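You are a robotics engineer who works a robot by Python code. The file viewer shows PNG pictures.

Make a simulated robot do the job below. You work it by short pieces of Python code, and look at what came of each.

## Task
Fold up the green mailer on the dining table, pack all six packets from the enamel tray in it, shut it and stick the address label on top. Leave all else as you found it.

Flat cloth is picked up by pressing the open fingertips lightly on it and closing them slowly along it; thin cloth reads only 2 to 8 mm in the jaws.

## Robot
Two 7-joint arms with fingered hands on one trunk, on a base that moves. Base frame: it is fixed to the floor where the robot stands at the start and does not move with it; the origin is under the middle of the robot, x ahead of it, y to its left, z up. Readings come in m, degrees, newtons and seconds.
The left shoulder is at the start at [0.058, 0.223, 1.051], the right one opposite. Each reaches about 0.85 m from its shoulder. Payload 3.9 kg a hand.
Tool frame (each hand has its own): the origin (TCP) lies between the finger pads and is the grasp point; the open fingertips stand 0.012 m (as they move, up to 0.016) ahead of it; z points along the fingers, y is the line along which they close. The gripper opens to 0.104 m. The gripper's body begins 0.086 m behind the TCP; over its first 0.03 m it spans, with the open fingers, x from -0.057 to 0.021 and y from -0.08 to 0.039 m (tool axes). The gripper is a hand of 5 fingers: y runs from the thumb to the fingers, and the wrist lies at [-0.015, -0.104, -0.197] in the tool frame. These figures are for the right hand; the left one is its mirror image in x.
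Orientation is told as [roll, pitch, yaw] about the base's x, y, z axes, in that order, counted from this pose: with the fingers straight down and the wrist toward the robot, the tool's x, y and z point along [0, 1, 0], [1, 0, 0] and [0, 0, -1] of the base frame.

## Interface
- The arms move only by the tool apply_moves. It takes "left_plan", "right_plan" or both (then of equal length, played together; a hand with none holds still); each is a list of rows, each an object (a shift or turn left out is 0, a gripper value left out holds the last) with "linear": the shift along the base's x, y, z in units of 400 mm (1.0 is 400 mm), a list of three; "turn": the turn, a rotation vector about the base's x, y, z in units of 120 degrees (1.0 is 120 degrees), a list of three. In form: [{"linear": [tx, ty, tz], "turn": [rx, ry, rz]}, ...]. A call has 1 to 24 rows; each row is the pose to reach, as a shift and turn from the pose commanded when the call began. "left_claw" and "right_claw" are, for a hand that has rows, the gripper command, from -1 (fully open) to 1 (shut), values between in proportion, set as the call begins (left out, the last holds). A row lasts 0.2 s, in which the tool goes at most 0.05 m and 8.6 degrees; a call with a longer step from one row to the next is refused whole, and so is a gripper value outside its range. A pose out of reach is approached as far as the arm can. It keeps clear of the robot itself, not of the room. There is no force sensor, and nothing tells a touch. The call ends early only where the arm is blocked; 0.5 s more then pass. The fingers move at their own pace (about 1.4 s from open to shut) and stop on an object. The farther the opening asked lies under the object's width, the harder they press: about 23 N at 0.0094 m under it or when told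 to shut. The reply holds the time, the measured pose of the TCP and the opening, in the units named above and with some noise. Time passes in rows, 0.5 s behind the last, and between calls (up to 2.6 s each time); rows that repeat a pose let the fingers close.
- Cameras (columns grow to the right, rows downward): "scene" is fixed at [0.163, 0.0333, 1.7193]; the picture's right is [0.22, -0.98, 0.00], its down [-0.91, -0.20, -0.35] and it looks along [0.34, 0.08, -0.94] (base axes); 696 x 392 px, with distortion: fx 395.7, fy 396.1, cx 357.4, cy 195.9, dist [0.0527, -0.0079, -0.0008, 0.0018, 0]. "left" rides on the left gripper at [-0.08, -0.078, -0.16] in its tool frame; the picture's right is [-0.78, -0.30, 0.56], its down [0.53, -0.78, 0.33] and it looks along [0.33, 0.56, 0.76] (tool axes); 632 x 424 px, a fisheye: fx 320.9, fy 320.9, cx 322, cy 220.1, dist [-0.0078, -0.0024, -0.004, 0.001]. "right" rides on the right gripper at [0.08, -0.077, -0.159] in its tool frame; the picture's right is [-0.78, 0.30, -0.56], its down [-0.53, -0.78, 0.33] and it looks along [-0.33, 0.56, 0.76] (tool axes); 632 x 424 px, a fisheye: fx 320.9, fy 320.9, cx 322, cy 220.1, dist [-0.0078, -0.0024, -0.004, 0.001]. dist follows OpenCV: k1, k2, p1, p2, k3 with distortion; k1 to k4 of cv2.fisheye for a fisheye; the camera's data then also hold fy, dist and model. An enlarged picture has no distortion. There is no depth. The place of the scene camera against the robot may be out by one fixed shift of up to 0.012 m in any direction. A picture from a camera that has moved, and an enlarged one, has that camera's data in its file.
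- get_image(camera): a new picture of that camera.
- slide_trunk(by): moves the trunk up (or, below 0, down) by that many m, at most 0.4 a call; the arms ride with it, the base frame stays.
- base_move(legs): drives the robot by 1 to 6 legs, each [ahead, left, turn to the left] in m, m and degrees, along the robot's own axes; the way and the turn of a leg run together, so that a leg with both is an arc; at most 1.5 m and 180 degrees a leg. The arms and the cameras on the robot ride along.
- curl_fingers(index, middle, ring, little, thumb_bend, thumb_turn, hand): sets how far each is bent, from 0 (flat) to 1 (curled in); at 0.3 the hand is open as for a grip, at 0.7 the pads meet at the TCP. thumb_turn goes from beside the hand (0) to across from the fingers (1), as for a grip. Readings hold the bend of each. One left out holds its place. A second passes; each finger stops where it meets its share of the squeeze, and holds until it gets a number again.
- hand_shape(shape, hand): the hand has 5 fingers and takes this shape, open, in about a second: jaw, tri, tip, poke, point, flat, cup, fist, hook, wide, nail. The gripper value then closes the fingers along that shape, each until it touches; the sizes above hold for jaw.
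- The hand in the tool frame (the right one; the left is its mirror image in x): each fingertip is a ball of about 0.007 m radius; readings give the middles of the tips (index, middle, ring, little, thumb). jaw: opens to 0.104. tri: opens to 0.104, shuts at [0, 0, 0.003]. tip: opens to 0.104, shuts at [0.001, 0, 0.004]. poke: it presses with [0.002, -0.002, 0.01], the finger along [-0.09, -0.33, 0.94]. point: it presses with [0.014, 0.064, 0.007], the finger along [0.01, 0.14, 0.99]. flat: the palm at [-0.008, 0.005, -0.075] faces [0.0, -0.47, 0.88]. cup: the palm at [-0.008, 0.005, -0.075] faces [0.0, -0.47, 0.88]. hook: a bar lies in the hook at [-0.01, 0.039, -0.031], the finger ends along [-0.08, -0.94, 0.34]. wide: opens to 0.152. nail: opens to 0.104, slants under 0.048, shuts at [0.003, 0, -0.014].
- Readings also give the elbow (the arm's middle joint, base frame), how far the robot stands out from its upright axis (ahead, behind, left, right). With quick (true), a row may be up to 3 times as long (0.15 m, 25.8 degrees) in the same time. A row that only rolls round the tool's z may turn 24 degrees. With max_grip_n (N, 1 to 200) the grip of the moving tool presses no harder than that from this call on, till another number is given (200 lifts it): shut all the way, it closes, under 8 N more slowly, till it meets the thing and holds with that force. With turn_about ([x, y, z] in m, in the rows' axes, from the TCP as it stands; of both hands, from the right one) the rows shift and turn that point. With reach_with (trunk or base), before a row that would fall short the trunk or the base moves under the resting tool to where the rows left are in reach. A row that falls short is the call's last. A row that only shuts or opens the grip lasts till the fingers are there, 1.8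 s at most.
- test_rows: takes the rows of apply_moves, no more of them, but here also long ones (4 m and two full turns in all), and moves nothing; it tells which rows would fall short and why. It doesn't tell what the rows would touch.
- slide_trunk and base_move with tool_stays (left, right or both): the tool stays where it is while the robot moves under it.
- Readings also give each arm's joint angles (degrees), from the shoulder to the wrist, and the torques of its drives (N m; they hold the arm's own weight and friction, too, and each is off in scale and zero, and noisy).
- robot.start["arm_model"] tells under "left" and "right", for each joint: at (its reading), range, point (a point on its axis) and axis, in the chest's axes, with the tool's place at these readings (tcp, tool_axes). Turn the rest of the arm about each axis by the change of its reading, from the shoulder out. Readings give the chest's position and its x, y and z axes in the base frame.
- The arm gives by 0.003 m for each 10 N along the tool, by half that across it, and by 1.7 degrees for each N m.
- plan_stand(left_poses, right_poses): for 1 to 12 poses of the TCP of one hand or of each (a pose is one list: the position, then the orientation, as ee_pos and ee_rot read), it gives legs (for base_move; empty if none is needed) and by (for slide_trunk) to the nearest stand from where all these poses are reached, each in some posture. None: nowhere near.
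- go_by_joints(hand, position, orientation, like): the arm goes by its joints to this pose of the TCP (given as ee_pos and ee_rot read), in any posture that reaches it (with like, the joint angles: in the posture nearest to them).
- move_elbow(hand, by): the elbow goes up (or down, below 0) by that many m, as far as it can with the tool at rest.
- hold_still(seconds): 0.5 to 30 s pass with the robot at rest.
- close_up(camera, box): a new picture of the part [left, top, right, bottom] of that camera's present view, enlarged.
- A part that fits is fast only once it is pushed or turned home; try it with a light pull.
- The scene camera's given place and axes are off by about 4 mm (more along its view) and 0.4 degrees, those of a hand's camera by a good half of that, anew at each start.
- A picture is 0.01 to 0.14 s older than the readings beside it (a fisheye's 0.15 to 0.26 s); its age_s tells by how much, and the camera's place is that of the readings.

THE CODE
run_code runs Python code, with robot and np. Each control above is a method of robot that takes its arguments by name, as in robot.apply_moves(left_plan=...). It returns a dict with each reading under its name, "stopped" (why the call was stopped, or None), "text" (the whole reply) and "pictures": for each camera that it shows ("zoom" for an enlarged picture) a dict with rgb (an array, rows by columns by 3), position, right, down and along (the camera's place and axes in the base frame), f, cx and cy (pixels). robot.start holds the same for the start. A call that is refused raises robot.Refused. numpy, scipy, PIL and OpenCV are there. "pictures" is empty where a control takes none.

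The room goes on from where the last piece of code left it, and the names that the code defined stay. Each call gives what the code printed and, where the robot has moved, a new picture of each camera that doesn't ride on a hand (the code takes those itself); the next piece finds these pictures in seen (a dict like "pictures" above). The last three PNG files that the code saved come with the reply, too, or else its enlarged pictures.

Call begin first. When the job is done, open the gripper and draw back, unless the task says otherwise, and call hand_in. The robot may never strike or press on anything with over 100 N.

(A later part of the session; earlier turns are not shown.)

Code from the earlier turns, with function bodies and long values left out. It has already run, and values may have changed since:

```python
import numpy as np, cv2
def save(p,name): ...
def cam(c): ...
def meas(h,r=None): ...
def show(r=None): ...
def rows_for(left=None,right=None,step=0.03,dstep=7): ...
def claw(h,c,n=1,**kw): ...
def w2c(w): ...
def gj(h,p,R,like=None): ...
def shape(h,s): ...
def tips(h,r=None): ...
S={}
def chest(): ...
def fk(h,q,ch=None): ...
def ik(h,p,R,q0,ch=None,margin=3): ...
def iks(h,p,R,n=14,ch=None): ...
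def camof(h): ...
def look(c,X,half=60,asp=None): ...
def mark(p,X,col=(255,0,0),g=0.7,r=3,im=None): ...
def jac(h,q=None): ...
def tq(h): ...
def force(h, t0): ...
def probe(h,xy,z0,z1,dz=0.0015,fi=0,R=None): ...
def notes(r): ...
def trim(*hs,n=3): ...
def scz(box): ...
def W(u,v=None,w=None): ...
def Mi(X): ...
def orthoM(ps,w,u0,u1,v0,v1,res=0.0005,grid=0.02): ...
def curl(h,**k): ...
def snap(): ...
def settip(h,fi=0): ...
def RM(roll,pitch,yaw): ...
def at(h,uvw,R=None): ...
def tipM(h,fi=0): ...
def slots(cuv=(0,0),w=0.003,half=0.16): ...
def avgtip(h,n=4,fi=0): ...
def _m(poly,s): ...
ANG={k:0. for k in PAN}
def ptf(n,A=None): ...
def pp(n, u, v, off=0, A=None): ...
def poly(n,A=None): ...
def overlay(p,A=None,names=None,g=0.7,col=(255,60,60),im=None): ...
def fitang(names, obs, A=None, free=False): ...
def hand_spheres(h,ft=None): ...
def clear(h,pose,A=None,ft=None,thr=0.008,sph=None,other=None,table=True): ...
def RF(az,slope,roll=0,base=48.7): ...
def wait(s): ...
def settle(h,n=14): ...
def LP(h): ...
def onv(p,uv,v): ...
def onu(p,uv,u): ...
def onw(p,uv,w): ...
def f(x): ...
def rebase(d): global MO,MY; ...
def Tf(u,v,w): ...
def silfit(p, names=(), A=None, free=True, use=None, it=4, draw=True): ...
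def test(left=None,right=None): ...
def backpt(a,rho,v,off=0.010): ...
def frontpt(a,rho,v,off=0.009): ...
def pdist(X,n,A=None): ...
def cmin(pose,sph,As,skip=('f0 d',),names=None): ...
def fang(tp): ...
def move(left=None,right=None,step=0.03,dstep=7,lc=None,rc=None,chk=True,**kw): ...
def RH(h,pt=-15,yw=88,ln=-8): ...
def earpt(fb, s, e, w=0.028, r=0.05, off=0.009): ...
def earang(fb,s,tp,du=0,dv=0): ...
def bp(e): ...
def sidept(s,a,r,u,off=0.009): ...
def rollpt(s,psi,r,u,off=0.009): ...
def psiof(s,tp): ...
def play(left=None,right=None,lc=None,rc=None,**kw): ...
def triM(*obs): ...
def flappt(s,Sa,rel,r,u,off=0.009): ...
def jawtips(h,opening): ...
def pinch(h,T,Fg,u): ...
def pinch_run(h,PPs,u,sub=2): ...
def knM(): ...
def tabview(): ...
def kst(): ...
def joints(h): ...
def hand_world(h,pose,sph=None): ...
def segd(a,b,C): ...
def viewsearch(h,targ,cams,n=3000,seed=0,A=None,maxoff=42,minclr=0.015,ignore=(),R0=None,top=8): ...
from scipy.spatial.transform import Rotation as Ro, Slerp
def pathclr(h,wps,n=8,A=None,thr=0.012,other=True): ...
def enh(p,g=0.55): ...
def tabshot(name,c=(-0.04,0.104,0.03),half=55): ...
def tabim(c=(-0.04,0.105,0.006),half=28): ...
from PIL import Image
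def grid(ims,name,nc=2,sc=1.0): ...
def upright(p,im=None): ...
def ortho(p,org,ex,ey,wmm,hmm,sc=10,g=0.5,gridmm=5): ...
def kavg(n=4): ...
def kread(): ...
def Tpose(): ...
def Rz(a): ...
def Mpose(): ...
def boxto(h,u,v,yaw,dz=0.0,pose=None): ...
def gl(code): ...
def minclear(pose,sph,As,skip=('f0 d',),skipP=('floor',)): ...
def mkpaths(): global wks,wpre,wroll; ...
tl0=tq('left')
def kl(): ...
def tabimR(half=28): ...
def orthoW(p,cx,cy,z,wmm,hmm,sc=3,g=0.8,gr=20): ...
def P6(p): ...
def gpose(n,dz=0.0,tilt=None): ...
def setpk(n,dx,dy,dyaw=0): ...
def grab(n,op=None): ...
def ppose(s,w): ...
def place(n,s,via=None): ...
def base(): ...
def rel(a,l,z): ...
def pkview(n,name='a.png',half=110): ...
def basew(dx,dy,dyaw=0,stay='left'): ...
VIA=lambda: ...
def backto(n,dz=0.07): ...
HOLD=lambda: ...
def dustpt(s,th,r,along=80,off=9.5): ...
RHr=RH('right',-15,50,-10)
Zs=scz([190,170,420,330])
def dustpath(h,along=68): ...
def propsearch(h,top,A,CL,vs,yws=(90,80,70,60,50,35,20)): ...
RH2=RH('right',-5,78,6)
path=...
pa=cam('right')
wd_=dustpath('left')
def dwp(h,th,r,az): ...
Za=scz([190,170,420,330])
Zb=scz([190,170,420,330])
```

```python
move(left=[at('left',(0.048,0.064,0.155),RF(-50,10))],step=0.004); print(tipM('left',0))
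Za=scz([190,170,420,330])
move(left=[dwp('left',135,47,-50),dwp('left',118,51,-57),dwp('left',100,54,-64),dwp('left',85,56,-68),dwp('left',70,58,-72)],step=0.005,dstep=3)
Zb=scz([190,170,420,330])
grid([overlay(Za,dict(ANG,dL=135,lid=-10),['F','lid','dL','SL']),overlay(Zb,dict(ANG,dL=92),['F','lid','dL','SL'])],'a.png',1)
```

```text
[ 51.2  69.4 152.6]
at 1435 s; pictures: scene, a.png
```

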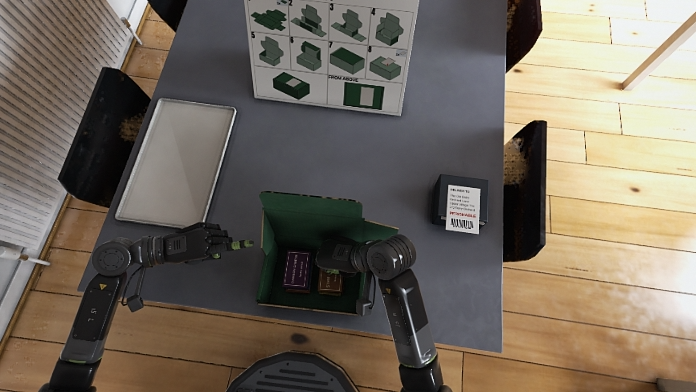

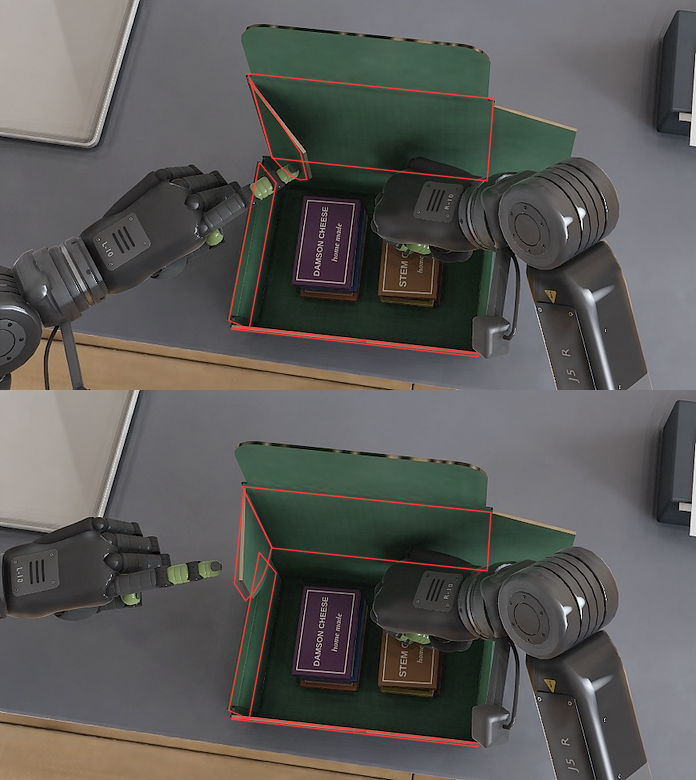

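```python
ANG.update(dL=95.5,lid=-4)
move(right=[at('right',(0.008,-0.035,0.065),RH2)],step=0.005)
move(right=[at('right',(-0.015,-0.035,0.13),RH('right',-10,70,-5)),at('right',(-0.06,-0.2,0.18),RH('right',-20,70,-5))],left=[at('left',(-0.04,0.2,0.2),RF(-60,25))])
shape('left','poke'); settle('left'); LP('right')
ANG.update(lid=-1)
wdr=dustpath('right'); CL=[hand_world('right',wp) for wp in wdr]
out=propsearch('left',0.053,ANG,CL,[0.027,0.035],yws=(60,50,40,30,20,10,0))
for o in out[:14]: print(o,test(left=[at('left',(o[4]-0.03,o[5],0.15),RH('left',o[2],o[1],o[3])),at('left',(o[4],o[5],0.04),RH('left',o[2],o[1],o[3]))])[:70])
pre=[at('right',(-0.02,-0.27,0.2),RF(80,10)),at('right',(0.112,-0.22,0.16),RF(92,10))]
print(test(right=pre+wdr)); show()
```

```text
left [0.71, 0.93, 0.95, 0.96, 1.0, 1.0] [-0.002   0.0012  0.0026]
right [0.0, 0.93, 0.95, 0.96, 1.0, 1.0] [ 0.0123  0.0956 -0.0248]
(np.float64(0.0085), 30, 10, -5, np.float64(0.0181), 0.027, 'palm', np.float64(0.149), 'dL', np.float64(0.032), np.float64(0.047)) left hand would fall short: row 1, 2 (row 1: joint 5, 7 at its end (1 
(np.float64(0.0085), 20, 10, 0, np.float64(0.0136), 0.027, 'palm', np.float64(0.144), 'dL', np.float64(0.039), np.float64(0.054)) left hand would fall short: row 1, 2 (row 1: joint 5, 7 at its end (1 
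(np.float64(0.0086), 10, 10, 5, np.float64(0.011), 0.027, 'palm', np.float64(0.14), 'dL', np.float64(0.047), np.float64(0.062)) left hand would fall short: row 1, 2 (row 1: joint 5, 6, 7 at its end 
(np.float64(0.0087), 10, 10, 10, np.float64(0.0031), 0.027, 'palm', np.float64(0.135), 'dL', np.float64(0.048), np.float64(0.062)) left hand would fall short: row 1, 2 (row 1: joint 6, 7 at its end (1 
(np.float64(0.008), 0, 10, 10, np.float64(0.0102), 0.027, 'palm', np.float64(0.136), 'B', np.float64(0.033), np.float64(0.054)) left hand would fall short: row 1, 2 (row 1: joint 5, 6, 7 at its end 
(np.float64(0.0073), 20, 10, 5, np.float64(0.0053), 0.027, 'palm', np.float64(0.139), 'dL', np.float64(0.039), np.float64(0.054)) left hand would fall short: row 1, 2 (row 1: joint 5, 6, 7 at its end 
(np.float64(0.0054), 20, 10, -5, np.float64(0.0222), 0.027, 'palm', np.float64(0.148), 'B', np.float64(0.039), np.float64(0.053)) left hand would fall short: row 1, 2 (row 1: joint 5, 7 at its end (1 
(np.float64(0.0057), 30, 10, 0, np.float64(0.0095), 0.027, 'palm', np.float64(0.144), 'dL', np.float64(0.032), np.float64(0.048)) left hand would fall short: row 1, 2 (row 1: joint 5, 6, 7 at its end 
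(np.float64(0.0057), 10, 3, 10, np.float64(0.0141), 0.027, 'palm', np.float64(0.141), 'dL', np.float64(0.049), np.float64(0.063)) left hand would fall short: row 1, 2 (row 1: joint 5, 7 at its end (1 
(np.float64(0.0038), 20, 3, 0, np.float64(0.0247), 0.027, 'palm', np.float64(0.148), 'dL', np.float64(0.043), np.float64(0.057)) left hand would fall short: row 1, 2 (row 1: joint 5, 7 at its end (1 
(np.float64(0.004), 10, 10, 0, np.float64(0.0192), 0.027, 'palm', np.float64(0.144), 'B', np.float64(0.047), np.float64(0.061)) left hand would fall short: row 1, 2 (row 1: joint 5, 7 at its end (1 
(np.float64(0.0033), 40, 10, -5, np.float64(0.0158), 0.027, 'palm', np.float64(0.149), 'dL', np.float64(0.027), np.float64(0.042)) left hand would fall short: row 1, 2 (row 1: joint 5, 7 at its end (1 
(np.float64(0.0042), 20, 10, 10, np.float64(-0.0026), 0.027, 'palm', np.float64(0.134), 'dL', np.float64(0.04), np.float64(0.055)) left hand would fall short: row 1, 2 (row 1: joint 6, 7 at its end (1 
(np.float64(0.0034), 0, 10, 5, np.float64(0.0181), 0.027, 'palm', np.float64(0.14), 'B', np.float64(0.037), np.float64(0.055)) left hand would fall short: row 1, 2 (row 1: joint 5, 7 at its end (1 
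right hand would fall short: row 2, 3, 4 (row 2: joint 6 at its end (1 is at the shoulder); short by 0.063 m and 5.0 degrees; another posture of the arm reaches the last pose; with reach_with the robot looks for a place from which the rows are in reach)
left [0.1901 0.4277 0.8979] [0.1, -23.8, -54.1] w 0.0 err [-1.8  1.8  0.4] 0.4 q [2.3, 43.8, 7.2, 127.8, -93.9, 67.9, 145.9] elb [-0.1591, 0.6438, 0.8996]
right [ 0.2542 -0.0443  0.9394] [-5.1, -21.5, 78.1] w 0.086 err [-0.   1.2 -1.9] 0.2 q [15.3, 37.9, 20.5, 115.6, -85.2, 96.0, 132.7] elb [-0.0119, -0.2265, 0.8884]
t 1453.1 stopped None
at 1453 s; pictures: scene
```

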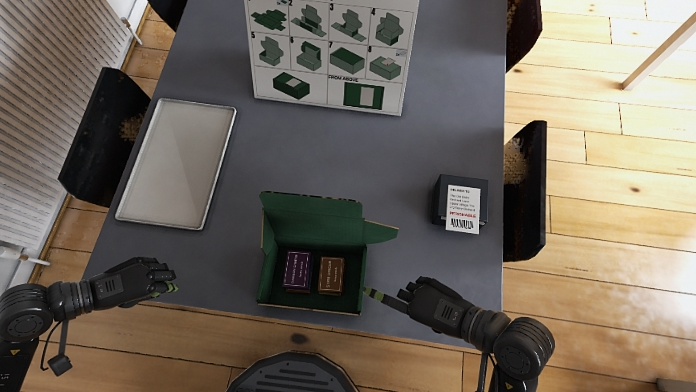

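```python
move(left=[(W(-0.15,0.33,0.2),S['left'][1])],right=[at('right',(-0.08,-0.25,0.2),RF(60,20))])
tgt=W(-0.44,-0.075,0); b=base(); basew(tgt[0]-b[0],tgt[1]-b[1],0,stay='left'); trim('right'); show()
RLp=RH('left',10,30,-5)
tp=at('left',(0.018,0.026,0.053),RLp)
free=(W(-0.16,0.33,0.22),RLp)
for q0 in [np.array([60,30,-60,100,70,-70,-20.]),np.array([40,30,-20,100,0,-60,0.])]:
    q,e=ik('left',tp[0],tp[1],q0); q2,e2=ik('left',free[0],free[1],q); print(np.round(q),round(e,4),np.round(q2),round(e2,4))
print(test(right=pre+wdr))
```

```text
base [-0.1399  0.0405  6.4   ]
left [0.1034 0.474  0.9593] [0.2, -23.8, -54.1] w 0.0 err [ 0.  -0.   0.1] 0.0 q [-15.8, 48.7, 52.8, 110.6, -64.9, 95.4, 125.6] elb [-0.2169, 0.5115, 0.9378]
right [ 0.2363 -0.3191  0.8922] [0.1, -28.7, 66.6] w 0.086 err [-0.  0.  0.] 0.0 q [-2.6, 38.1, 41.4, 102.0, -75.8, 98.0, 117.6] elb [-0.0786, -0.3938, 0.8828]
t 1461.8 stopped None
[ 48.  35. -54. 112.  40. -81.  28.] 0.0006 [   0.   52.   47.  131.   83. -112.  -10.] 0.0015
[ 32.  19. -31. 112.  27. -93.  10.] 0.0009 [   0.   52.   47.  131.   83. -112.  -10.] 0.0012
every row is in reach
at 1462 s; pictures: scene
```

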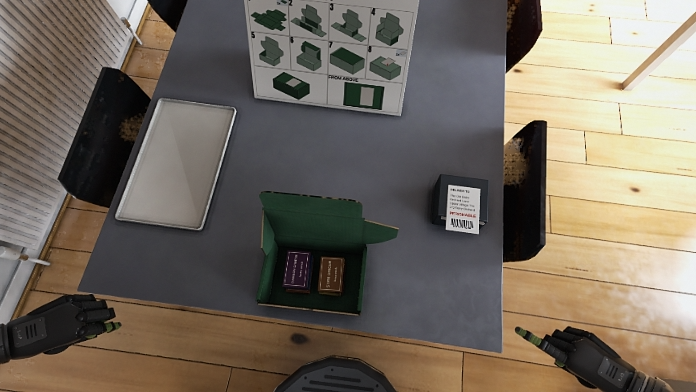

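```python
free=(W(-0.06,0.40,0.21),RM(0,-15,-35))
move(left=[free]) if test(left=[free]).startswith('every') else print('direct')
q,e=ik('left',free[0],free[1],np.array([30,60,-30,105,80,-70,-20.])); print(np.round(q),e)
gj('left',free[0],free[1],like=list(map(float,q))); trim('left'); show()
wl=[at('left',(-0.09,0.15,0.2),RH('left',-10,30,-5)),at('left',(-0.05,0.03,0.15),RH('left',-5,30,-5)),at('left',(0.005,0.027,0.10),RLp),at('left',(0.016,0.027,0.065),RLp)]
pathclr('left',wl,thr=0.012,A=dict(ANG,lid=-4)); print(test(left=wl))
```

```text
[  5.  51.  42. 103.  89. -93. -37.] 0.0007086918368444086
left [0.1859 0.5526 0.9685] [0.1, -14.8, -28.5] w 0.0 err [-0.  0.  0.] 0.0 q [-20.0, 64.6, 47.6, 103.5, 102.9, -73.6, -38.4] elb [-0.2046, 0.559, 1.0126]
right [ 0.2365 -0.3189  0.8922] [0.1, -28.7, 66.6] w 0.086 err [0.2 0.2 0. ] 0.0 q [-2.6, 38.2, 41.4, 102.0, -75.8, 98.0, 117.7] elb [-0.0786, -0.3938, 0.8828]
t 1470.5 stopped None
3 0.75 lid/palm:11
3 0.88 lid/palm:9 lid/f3 p:11 lid/f3 m:12
3 1.0 lid/palm:7 lid/f3 p:9 lid/f3 m:10 lid/f2 p:11 lid/f2 m:12
left hand would fall short: row 1, 2 (row 1: joint 4 at its end (1 is at the shoulder); short by 0.034 m and 1.0 degrees; another posture of the arm reaches the last pose; with reach_with the robot looks for a place from which the rows are in reach)
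at 1471 s; pictures: scene
```

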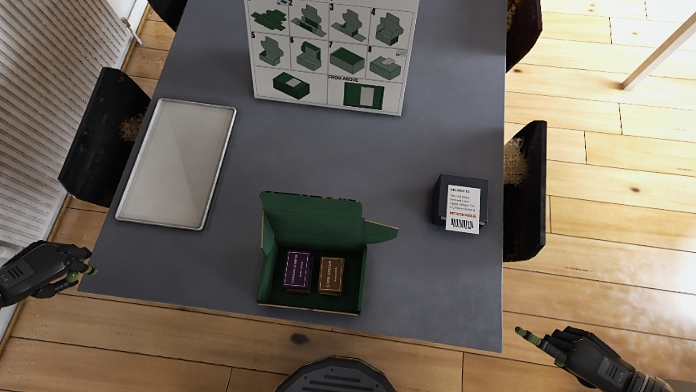

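```python
wl=[at('left',(-0.05,0.25,0.14),RLp),at('left',(-0.065,0.12,0.13),RLp),at('left',(-0.05,0.03,0.125),RLp),at('left',(0.005,0.027,0.10),RLp),at('left',(0.016,0.027,0.065),RLp)]
pathclr('left',wl,thr=0.012,A=dict(ANG,lid=-4)); print(test(left=wl))
```

```text
4 0.75 lid/palm:11
4 0.88 lid/palm:9 lid/f3 p:11 lid/f3 m:12
4 1.0 lid/palm:7 lid/f3 p:9 lid/f3 m:10 lid/f2 p:11 lid/f2 m:12
every row is in reach
at 1471 s; pictures: scene
```

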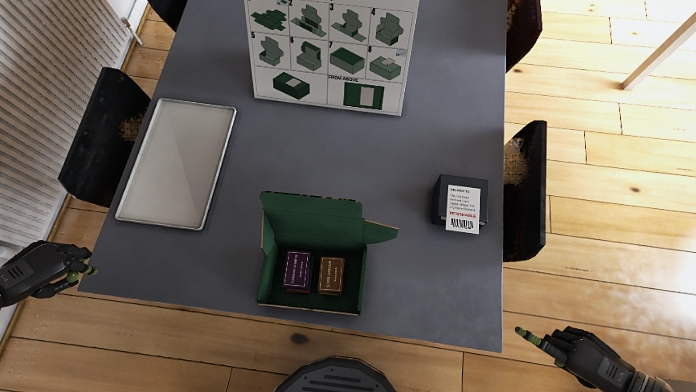

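```python
move(left=wl[:3]); move(left=wl[3:],step=0.012); trim('left')
tl0=tq('left')
for w in [0.054,0.047,0.041]:
    move(left=[at('left',(0.017,0.027,w),RLp)],step=0.004); print(w,tipM('left',0),np.round(force('left',tl0),1))
move(right=pre); trim('right')
wdr=dustpath('right')
move(right=[at('right',(0.112,-0.16,0.15),RF(92,10))],step=0.012); print(tipM('right',0))
Za=scz([220,170,450,330]); pa=cam('left')
grid([overlay(Za,ANG,['F','lid','dL','dR','tuck']),overlay(pa,ANG,['F','lid','dL','dR','tuck'])],'a.png',1)
```

```text
Traceback (most recent call last):
  File "code231", line 2, in <module>
    move(left=wl[:3]); move(left=wl[3:],step=0.012); trim('left')
                       ~~~~^^^^^^^^^^^^^^^^^^^^^^^^
  File "code75", line 4, in move
    if not t.startswith('every'): raise RuntimeError('not run: '+t)
                                  ^^^^^^^^^^^^^^^^^^^^^^^^^^^^^^^^^
RuntimeError: not run: left hand would fall short: row 2 (row 2: joint 1, 2 at its end (1 is at the shoulder); short by 0.01 m and 0.0 degrees; another posture of the arm reaches the last pose; with reach_with the robot looks for a place from which the rows are in reach)
at 1475 s; pictures: scene
```

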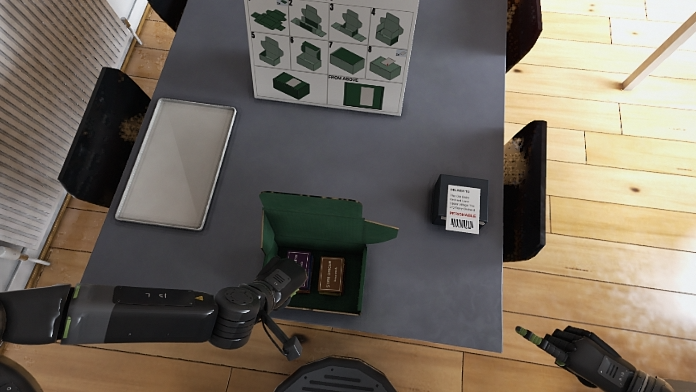

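```python
show()
S['r']=robot.move_elbow(hand='left',by=-0.12); print(S['r']['stopped']); show()
print(test(left=wl[3:]))
```

```text
left [0.2364 0.1888 0.8873] [2.4, 5.5, -23.5] w 0.0 err [-0.1  0.4  0.5] 0.3 q [-56.6, 142.5, 47.7, 130.8, 55.9, -46.2, 76.7] elb [0.0873, 0.4769, 1.2539]
right [ 0.2374 -0.3205  0.8901] [0.2, -28.7, 66.6] w 0.086 err [ 1.1 -1.4 -2.1] 0.1 q [-2.6, 38.2, 41.5, 102.1, -75.7, 98.1, 117.8] elb [-0.0746, -0.3921, 0.8842]
t 1474.7 stopped None
None
left [0.2361 0.1892 0.8871] [2.4, 5.5, -23.5] w 0.0 err [-0.4  0.8  0.3] 0.3 q [-64.0, 138.1, 56.1, 130.7, 56.6, -52.5, 71.2] elb [0.0826, 0.4944, 1.2206]
right [ 0.2372 -0.3206  0.8899] [0.2, -28.7, 66.6] w 0.086 err [ 0.9 -1.5 -2.3] 0.1 q [-2.6, 38.1, 41.4, 102.0, -75.8, 98.0, 117.7] elb [-0.0754, -0.3914, 0.8872]
t 1475.7 stopped None
left hand would fall short: row 2 (row 2: joint 1, 2 at its end (1 is at the shoulder); short by 0.01 m and 0.0 degrees; another posture of the arm reaches the last pose; with reach_with the robot looks for a place from which the rows are in reach)
at 1476 s; pictures: scene
```

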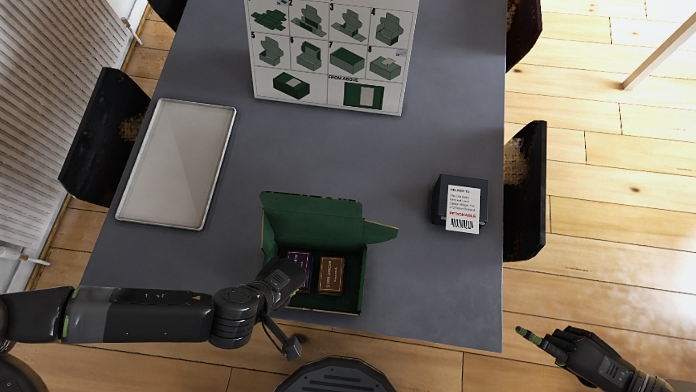

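```python
free=at('left',(-0.03,0.36,0.19),RLp)
move(left=[wl[1],wl[0],free]); show()
q,e=ik('left',free[0],free[1],np.array([70,65,-75,95,70,-60,0.])); print(np.round(q),e)
gj('left',free[0],free[1],like=list(map(float,q))); trim('left'); show()
print(test(left=wl))
```

```text
left [0.2194 0.521  0.9539] [2.3, 5.4, -23.5] w 0.0 err [-0.5  2.4  2.1] 0.4 q [-11.3, 86.8, 22.1, 106.5, 95.1, -66.3, -16.2] elb [-0.1551, 0.5914, 1.1236]
right [ 0.2373 -0.3185  0.8928] [0.1, -28.7, 66.6] w 0.086 err [1.  0.6 0.6] 0.0 q [-2.7, 38.0, 41.2, 101.8, -76.0, 98.0, 117.3] elb [-0.0768, -0.3917, 0.8876]
t 1479.1 stopped None
[ 76.  90. -69. 107.  97. -63. -15.] 0.00036007364581293626
left [0.2187 0.5199 0.9516] [2.7, 5.6, -23.5] w 0.0 err [ 0.   0.  -0.1] 0.0 q [-12.6, 87.6, 22.8, 107.0, 95.0, -65.7, -15.5] elb [-0.1544, 0.5882, 1.1272]
right [ 0.2368 -0.3184  0.8921] [0.0, -28.6, 66.6] w 0.086 err [ 0.5  0.7 -0.1] 0.1 q [-2.6, 38.1, 41.4, 101.9, -75.9, 98.1, 117.6] elb [-0.0755, -0.3944, 0.888]
t 1484.3 stopped None
every row is in reach
at 1484 s; pictures: scene
```

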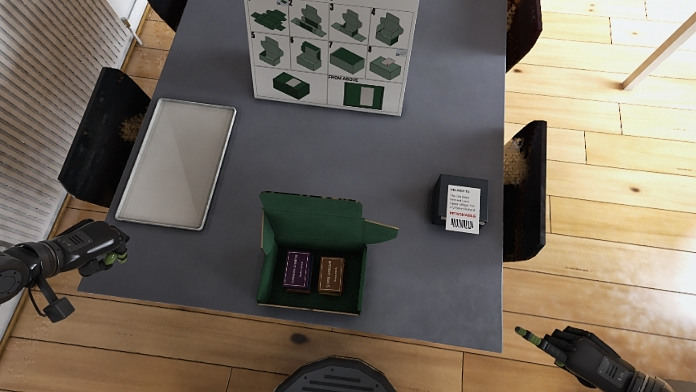

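```python
move(left=[at('left',(-0.03,0.36,0.14),RH('left',-12,30,-5))])
S['r']=robot.move_elbow(hand='left',by=-0.12); print(joints('left'))
move(left=[at('left',(0.04,0.28,0.12),RH('left',-12,30,-5))]); print(joints('left'))
move(left=[at('left',(-0.02,0.24,0.13),RH('left',-5,30,-5))]); print(joints('left'))
move(left=[at('left',(-0.06,0.17,0.13),RH('left',0,30,-5))]); print(joints('left'))
print(test(left=wl[1:]))
```

```text
[  15.4   27.3   42.4  109.4   63.9 -100.3  -42.5]
[ 19.4  23.5  24.6 108.9  54.2 -89.  -35.3]
[ 14.7  23.2  22.8 124.   50.9 -98.7 -24.5]
[  12.6   28.1    8.6  136.3   46.8 -100.    -5.6]
every row is in reach
at 1492 s; pictures: scene
```

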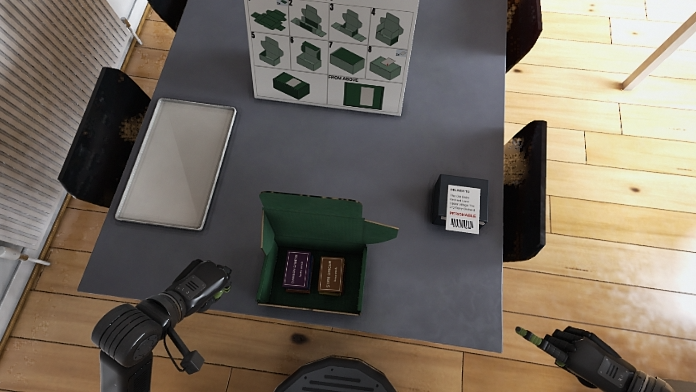

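```python
move(left=wl[1:3]); print(joints('left')); move(left=wl[3:],step=0.012); trim('left'); print(joints('left'))
tl0=tq('left')
for w in [0.054,0.047,0.041]:
    move(left=[at('left',(0.017,0.027,w),RLp)],step=0.004); print(w,tipM('left',0),np.round(force('left',tl0),1))
move(right=pre); trim('right')
wdr=dustpath('right')
move(right=[at('right',(0.112,-0.16,0.15),RF(92,10))],step=0.012); print(tipM('right',0))
Za=scz([220,170,450,330]); pa=cam('left')
grid([overlay(Za,ANG,['F','lid','dL','dR','tuck']),overlay(pa,ANG,['F','lid','dL','dR','tuck'])],'a.png',1)
```

```text
[  40.2   28.5  -36.7  130.3   38.8 -104.7   27.8]
[ 38.9  27.1 -39.4 113.8  34.3 -90.3  19.4]
0.054 [17.6 26.3 54.7] [ 0.1 -0.1 -1. ]
0.047 [17.6 25.8 54.7] [-2.4  2.3 -8.8]
0.041 [16.1 27.8 53. ] [ -2.3   2.4 -17.3]
[ 113.6 -161.6  152.3]
at 1507 s; pictures: scene, a.png
```

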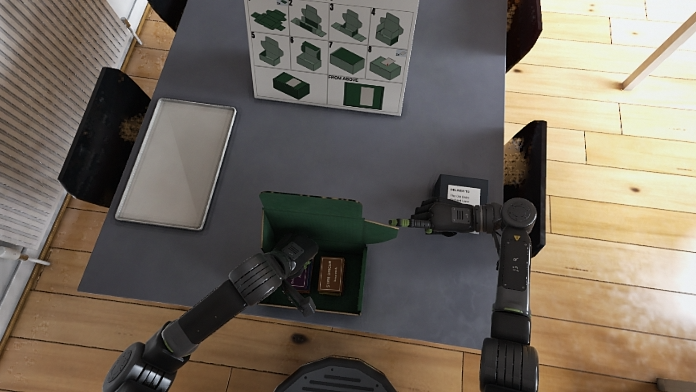

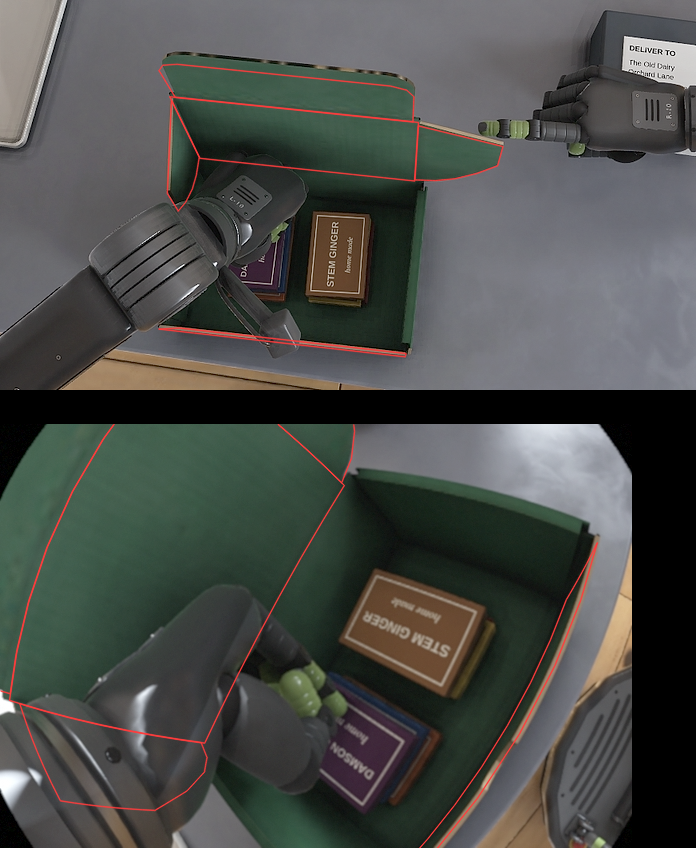

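```python
move(right=wdr[:6],step=0.008,dstep=3); print(tipM('right',0),np.round(dustpt(-1,90,55,68)*1000),tipM('left',0))
Za=scz([220,170,450,330])
move(right=[dwp('right',100,51,-64),dwp('right',118,49,-57),dwp('right',135,47,-50)],step=0.006,dstep=3); print(tipM('right',0),np.round(dustpt(-1,135,47,68)*1000))
Zb=scz([220,170,450,330])
grid([overlay(Za,dict(ANG,dR=90),['F','lid','dR','SR']),overlay(Zb,dict(ANG,dR=128,lid=-7),['F','lid','dR','SR'])],'a.png',1)
```

```text
[  24.2 -110.5  173.6] [  30. -110.  157.] [18.5 25.1 53. ]
[ 43.6 -75.5 158.5] [ 45. -74. 155.]
at 1514 s; pictures: scene, a.png
```

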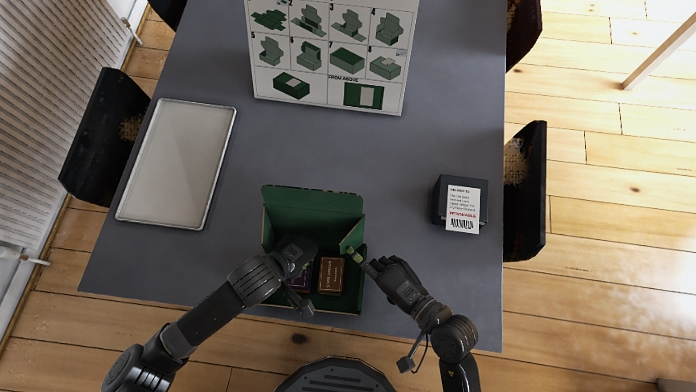

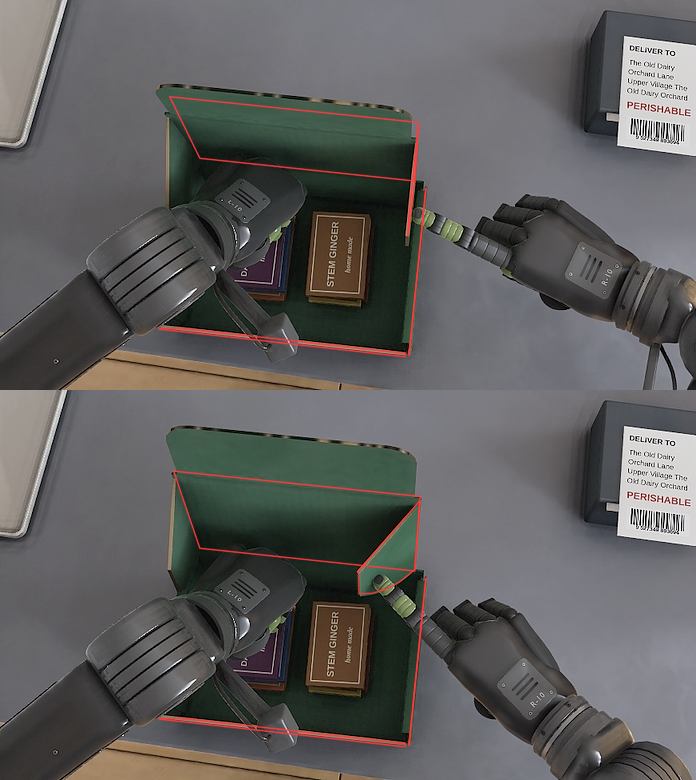

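```python
move(right=[at('right',(0.048,-0.063,0.155),RF(50,10))],step=0.004); print(tipM('right',0))
Za=scz([220,170,450,330])
move(right=[dwp('right',135,47,-50),dwp('right',118,51,-57),dwp('right',100,54,-64),dwp('right',85,56,-68),dwp('right',70,58,-72)],step=0.005,dstep=3)
Zb=scz([220,170,450,330])
grid([overlay(Za,dict(ANG,dR=136,lid=-11),['F','lid','dR','SR']),overlay(Zb,dict(ANG,dR=95,lid=-4),['F','lid','dR','dL','SR','tuck'])],'a.png',1)
```

```text
[ 48.  -64.2 168.3]
at 1519 s; pictures: scene, a.png
```

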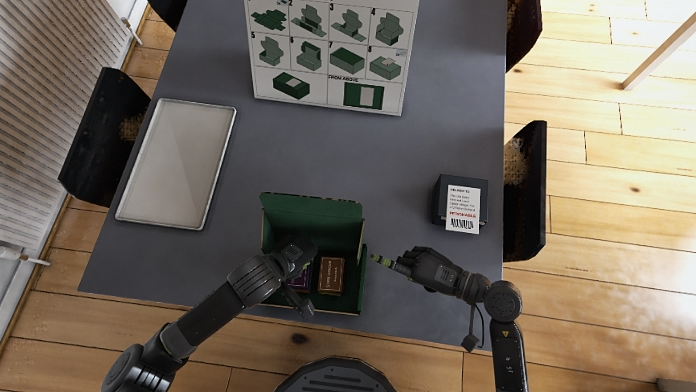

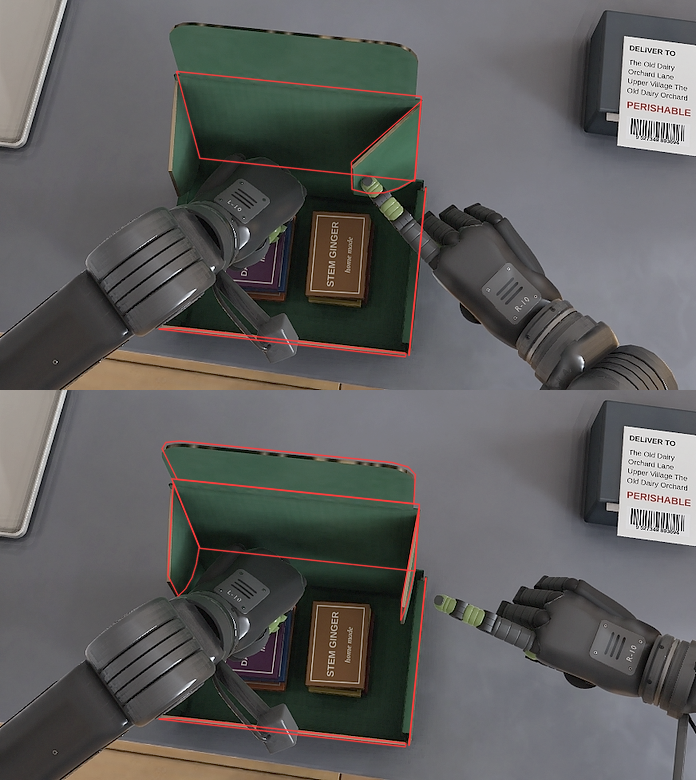

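```python
ANG.update(dR=95,lid=-4)
move(left=[at('left',(0.016,0.027,0.068),RLp)],step=0.005)
move(left=[wl[3],wl[2],wl[1],at('left',(-0.04,0.27,0.14),RH('left',-10,40,-5))],right=[at('right',(-0.06,-0.22,0.2),RF(60,20))])
shape('right','jaw'); claw('right',w2c(0.04),3)
tgt=W(-0.49,0.0,0); b=base(); basew(tgt[0]-b[0],tgt[1]-b[1],0,stay='both')
HH=np.array([77.5,84.0])
def chain(phi,th,r,off=0,H=None):
    H=HH if H is None else H
    a=np.radians(phi); b_=np.radians(phi+th)
    K=H+138*np.array([-np.sin(a),np.cos(a)])
    return K+r*np.array([-np.sin(b_),np.cos(b_)])+off*np.array([np.cos(b_),np.sin(b_)])
def tuckpinch(phi,th,al,r=56):
    P=chain(phi,th,r)/1000; R_=RM(0,-al,0)
    return (W(P[0],0.008,P[1])-R_@np.array([0,0,0.003]),R_)
TK=[(-9,4,8),(-9,20,20),(-9,40,35),(-9,60,52),(-8,80,68),(-7,95,80),(-7,105,88)]
wt=[tuckpinch(*k) for k in TK]
up=(wt[0][0]+wt[0][1]@np.array([0,0,-0.05]),wt[0][1])
appr=[(W(-0.05,-0.15,0.33),RM(0,-25,25)),(W(0.03,0.008,0.35),RM(0,-12,0)),up]
for k,wp in zip(TK,wt): print(k,np.round(Mi(wp[0])*1000),clear('right',wp,A=dict(ANG,lid=k[0]+5,tuck=k[1]),ft=jawtips('right',0.003),thr=0.015))
print(test(right=appr+wt)); show()
```

```text
base [-0.1943  0.1004  6.3   ]
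(-9, 4, 8) [104.   8. 279.] tuck/f0 d:1 tuck/f1 d:1 tuck/f2 d:1 tuck/f3 d:2 tuck/f0 m:3 tuck/th d:3 tuck/f2 m:10 tuck/f1 m:12 tuck/f3 m:13
(-9, 20, 20) [ 87.   8. 278.] tuck/f0 d:2 tuck/f1 d:2 tuck/f2 d:2 tuck/f3 d:3 tuck/th d:3 tuck/f0 m:4 tuck/f2 m:11 tuck/f1 m:14 tuck/f3 m:14
(-9, 40, 35) [ 69.   8. 271.] tuck/th d:2 tuck/f0 d:3 tuck/f1 d:3 tuck/f2 d:3 tuck/f3 d:5 tuck/f0 m:6 tuck/f2 m:13 tuck/th m:13 tuck/f3 m:15
(-9, 60, 52) [ 53.   8. 257.] tuck/th d:1 tuck/f1 d:3 tuck/f0 d:4 tuck/f2 d:4 tuck/f3 d:7 tuck/f0 m:8 tuck/th m:11 tuck/f2 m:15
(-8, 80, 68) [ 41.   8. 239.] tuck/th d:1 tuck/f0 d:4 tuck/f1 d:4 tuck/f2 d:4 tuck/f0 m:9 tuck/f3 d:9 tuck/th m:9
(-7, 95, 80) [ 35.   8. 223.] tuck/th d:1 tuck/f0 d:4 tuck/f1 d:4 tuck/f2 d:4 tuck/th m:8 tuck/f3 d:10 tuck/f0 m:11
(-7, 105, 88) [ 36.   8. 213.] tuck/th d:1 tuck/f0 d:4 tuck/f1 d:4 tuck/f2 d:4 tuck/th m:7 tuck/f3 d:10 tuck/f0 m:11
right hand would fall short: row 1, 2, 3, 4, 5, 6, 7, 8, 9, 10 (row 1: joint 6, 7 at its end (1 is at the shoulder); short by 0.044 m and 6.0 degrees; another posture of the arm reaches the last pose; with reach_with the robot looks for a place from which the rows are in reach)
left [0.2203 0.4284 0.9037] [3.2, -13.9, -34.5] w 0.0 err [-0.1 -0.  -0. ] 0.0 q [15.1, 58.4, -5.0, 119.8, 72.1, -60.5, -12.1] elb [-0.1672, 0.6137, 0.9695]
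right [ 0.238  -0.1357  0.8924] [0.0, -28.6, 66.1] w 0.0393 err [-0.  0. -0.] 0.0 q [2.0, 45.4, 15.7, 110.3, -78.7, 71.8, 126.9] elb [-0.1067, -0.346, 0.9108]
t 1533.2 stopped None
at 1533 s; pictures: scene
```

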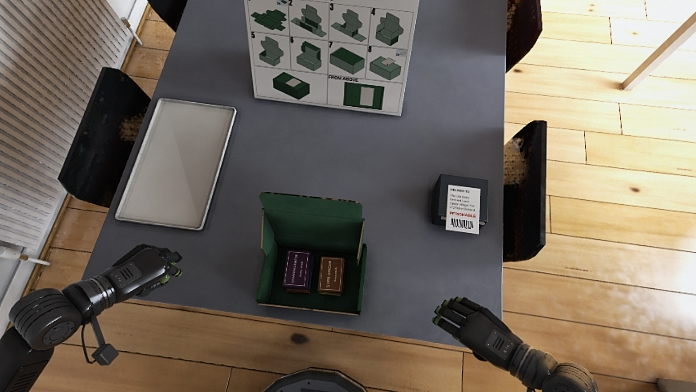

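```python
def tuckpinch(phi,th,al,r=56):
    P=chain(phi,th,r)/1000; R_=RM(0,-al,0)
    return (W(P[0],-0.008,P[1])-R_@np.array([0,0,0.003]),R_)
wt=[tuckpinch(*k) for k in TK]
up=(wt[0][0]+wt[0][1]@np.array([0,0,-0.05]),wt[0][1])
appr=[(W(0.0,0.24,0.30),RM(0,-20,-25)),(W(0.05,0.06,0.35),RM(0,-12,-5)),up]
print(test(left=appr+wt))
q=joints('left')
for wp in appr+wt:
    q,e=ik('left',wp[0],wp[1],q); print(np.round(q),round(e,3))
```

```text
every row is in reach
[ 47.  51. -13. 122.  62. -81.  17.] 0.001
[  84.   21.  -50.  104.   41. -104.   53.] 0.003
[  89.    8.  -58.   84.   38. -100.   56.] 0.005
[ 84.  10. -61.  85.  35. -96.  58.] 0.0
[ 81.  14. -65.  99.  24. -95.  65.] 0.0
[ 76.  17. -72. 110.   6. -94.  73.] 0.0
[ 72.  19. -83. 115. -19. -94.  82.] 0.0
[ 69.  19. -95. 112. -41. -95.  92.] 0.002
[  67.   18. -102.  104.  -57.  -98.  100.] 0.0
[  65.   16. -106.   97.  -65. -100.  105.] 0.0
at 1533 s; pictures: scene
```

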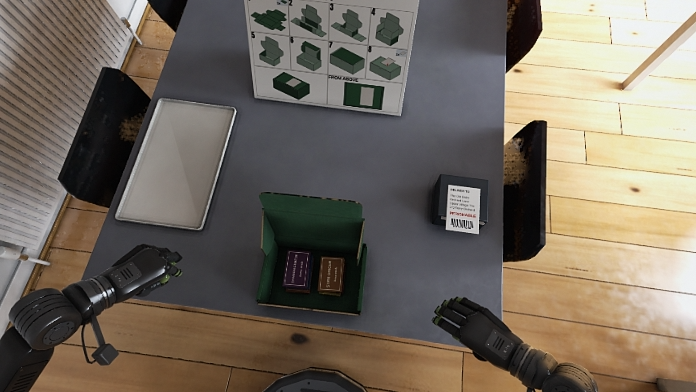

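```python
shape('left','jaw'); claw('left',w2c(0.045),3)
OBS=(W(0.10,-0.27,0.21),RM(0,-45,45))
print(test(right=[OBS]))
pathclr('left',appr,thr=0.02)
move(left=appr,right=[OBS]); trim('left')
pr=cam('right'); print(Mi(pr['position']))
def prof(name=None,A=None,v=-98,c=(20,160),size=(260,320),sc=2.5,h='right',names=('B','lid','tuck','dR','F')):
    p=look(h,W(c[0]/1000,v/1000,c[1]/1000),190)
    im=ortho(p,(c[0],v,c[1]),(1,0,0),(0,0,1),size[0],size[1],sc,0.6,20)
    if name: Image.fromarray(im).save(name)
    return im
prof('a.png'); save(enh(pr,0.7),'b.png')
```

```text
every row is in reach
[-0.0766 -0.3307  0.2684]
at 1543 s; pictures: scene, a.png, b.png
```

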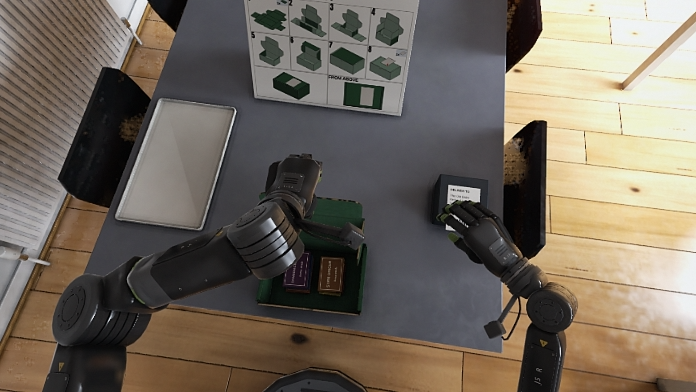

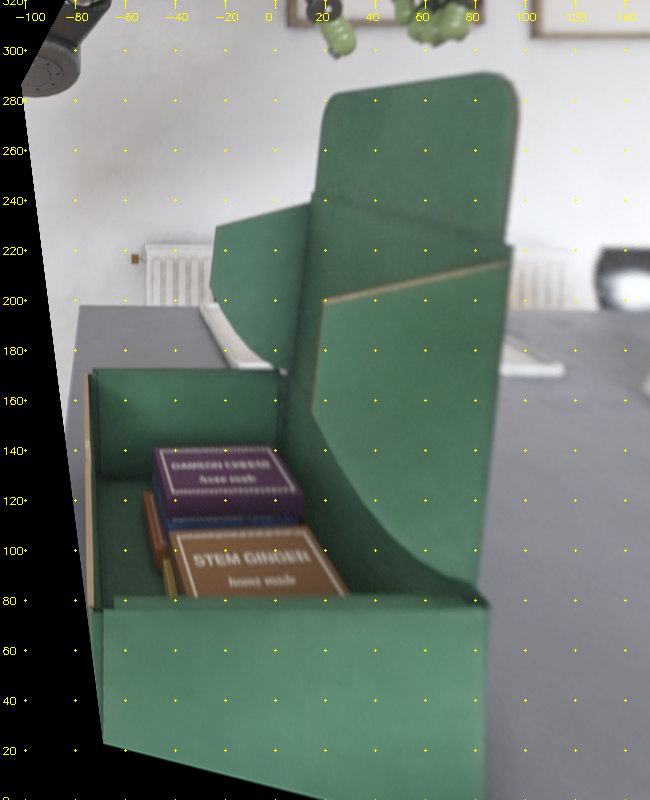

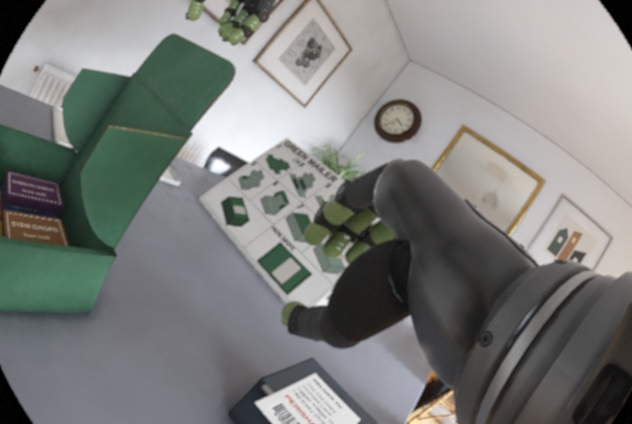

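```python
HH=np.array([78.5,84.5])
TK=[(-7,4,8),(-7,20,20),(-7,40,35),(-7,60,52),(-7,80,68),(-6,93,78),(-6,103,86)]
wt=[tuckpinch(*k) for k in TK]
move(left=[(wt[0][0]+wt[0][1]@np.array([0,0,-0.04]),wt[0][1]),wt[0]],step=0.008)
ims=[prof(sc=1.6)]
claw('left',w2c(0.015),3,max_grip_n=200); claw('left',1,4); print(S['r']['left_width'],tipM('left',0),tipM('left',4))
tl0=tq('left'); ims.append(prof(sc=1.6))
for wp in wt[1:4]:
    move(left=[wp],step=0.005,dstep=3); print(np.round((meas('left')[0]-wp[0])*1000,1),np.round(force('left',tl0),1),S['r']['left_width'])
    ims.append(prof(sc=1.6))
grid(ims,'a.png',3)
```

```text
0.0001 [103.8 -14.8 281.7] [ 91.4  -9.2 279. ]
[ 0.5 -1.3  5.4] [ 0.9 -0.4 -3.9] 0.0001
[ 0.3 -2.2  8.5] [  2.2  -1.  -10.5] 0.0001
[ 0.5 -2.5  8. ] [-0.9 -0.  -8.1] 0.0001
at 1552 s; pictures: scene, a.png
```

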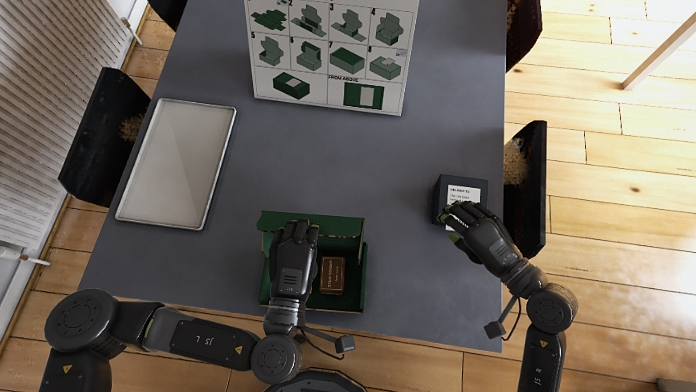

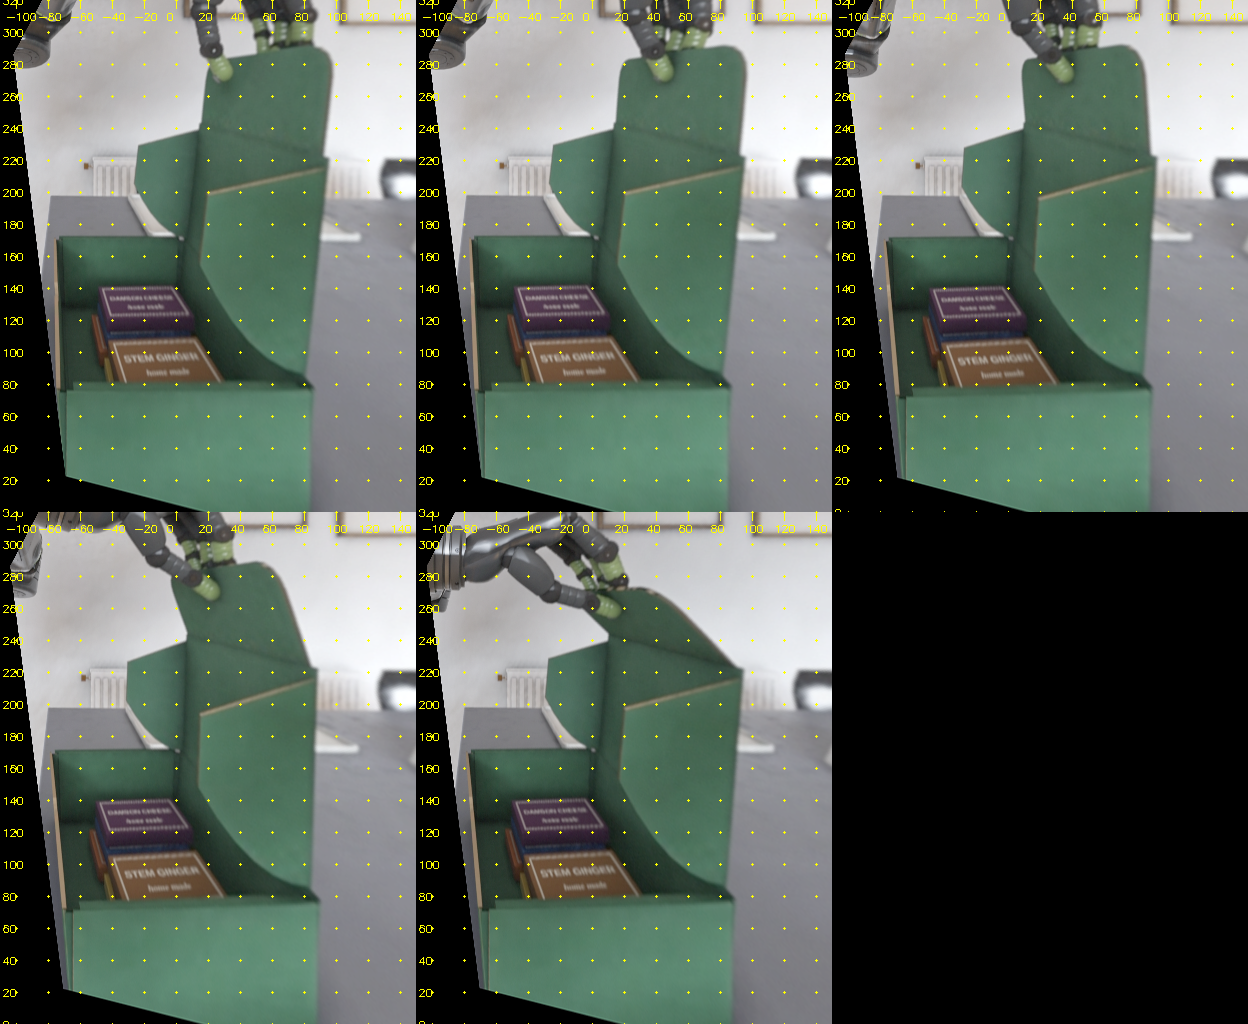

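```python
ims=[]
for wp in wt[4:]:
    move(left=[wp],step=0.005,dstep=3); print(np.round((meas('left')[0]-wp[0])*1000,1),np.round(force('left',tl0),1),tipM('left',0),tipM('left',4))
    ims.append(prof(sc=2.0,size=(220,300)))
grid(ims,'a.png',3)
```

```text
[-0.9 -2.9  4.2] [-2.6  0.3 -6.6] [ 42.9 -16.6 246.5] [ 36.8 -10.8 235.5]
[-0.1 -3.2  3.6] [-4.5 -0.6 -6.3] [ 38.1 -17.  233. ] [ 34.  -11.3 221.1]
[ 0.9 -3.   2.9] [-6.1  0.2 -5.5] [ 38.8 -16.9 222.7] [ 36.4 -11.1 210.4]
at 1556 s; pictures: scene, a.png
```

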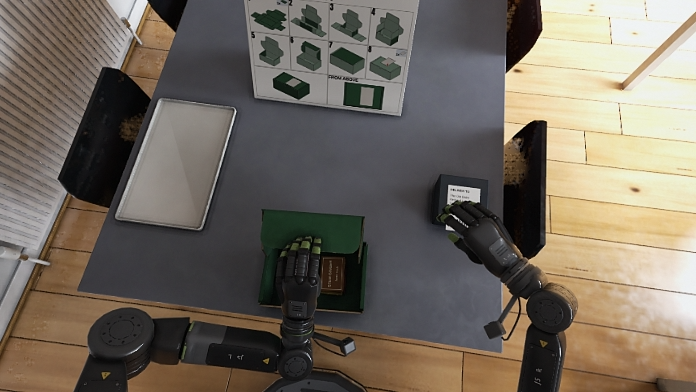

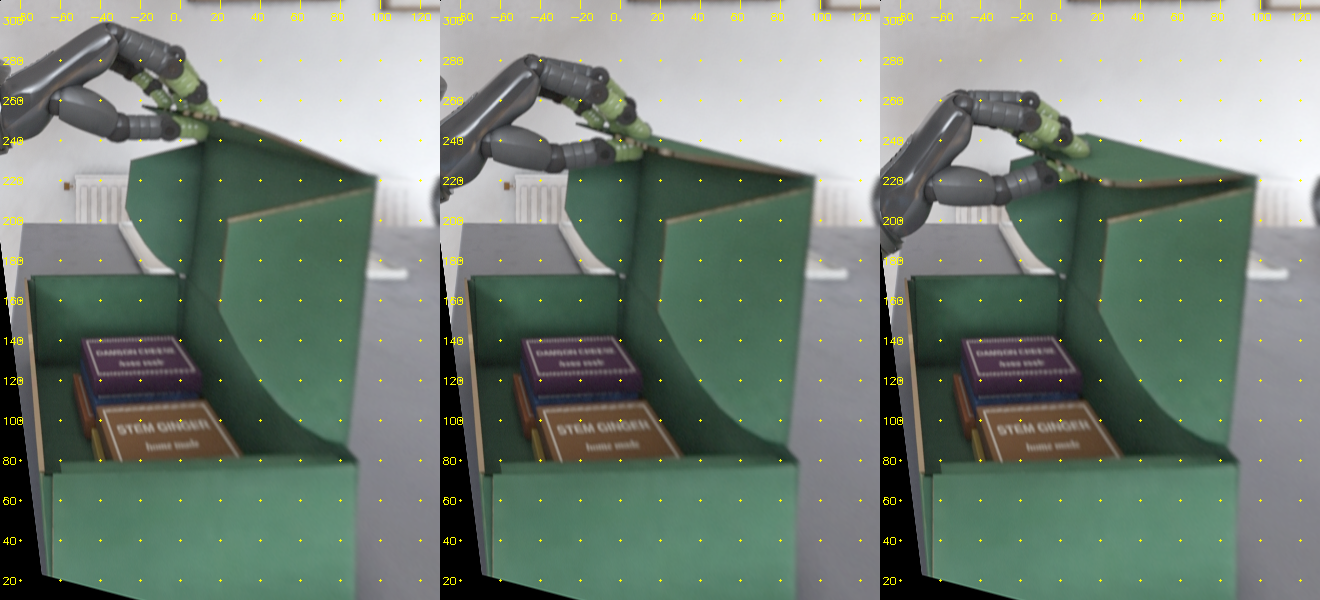

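```python
for wp in [wt[5],wt[4],tuckpinch(-7,70,60),tuckpinch(-7,62,54)]:
    move(left=[wp],step=0.005,dstep=3); print(np.round((meas('left')[0]-wp[0])*1000,1),np.round(force('left',tl0),1))
claw('left',w2c(0.045),4)
ims=[prof(sc=2.0,size=(220,300))]
move(left=[(S['left'][0]+S['left'][1]@np.array([0,0,-0.05]),S['left'][1])],step=0.008)
ims.append(prof(sc=2.0,size=(220,300)))
move(left=[(W(-0.06,0.12,0.30),RM(0,-35,-20)),(W(-0.02,0.28,0.22),RM(0,-15,-35))])
ims.append(prof(sc=2.0,size=(220,300)))
grid(ims,'a.png',3)
Zs=scz([200,170,450,330]); Image.fromarray(ortho(Zs,(0,0,85),(0,-1,0),(1,0,0),320,220,3,0.7,20)).save('b.png')
```

```text
[ 1.8 -1.6  2.7] [-7.   3.5 -3.7]
[ 0.6 -1.8  1.5] [-7.1  1.8 -1.9]
[ 1.7 -2.2  2.9] [-5.9  1.3 -1.4]
[0.9 0.3 2.3] [-4.7 -1.5 -0.8]
Traceback (most recent call last):
  File "code243", line 8, in <module>
    move(left=[(W(-0.06,0.12,0.30),RM(0,-35,-20)),(W(-0.02,0.28,0.22),RM(0,-15,-35))])
    ~~~~^^^^^^^^^^^^^^^^^^^^^^^^^^^^^^^^^^^^^^^^^^^^^^^^^^^^^^^^^^^^^^^^^^^^^^^^^^^^^^
  File "code75", line 4, in move
    if not t.startswith('every'): raise RuntimeError('not run: '+t)
                                  ^^^^^^^^^^^^^^^^^^^^^^^^^^^^^^^^^
RuntimeError: not run: left hand would fall short: row 1, 2 (row 1: joint 4 at its end (1 is at the shoulder); short by 0.043 m and 8.0 degrees; another posture of the arm reaches the last pose; with reach_with the robot looks for a place from which the rows are in reach)
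at 1564 s; pictures: scene, 2215_zoom.png, 2218_zoom.png
```

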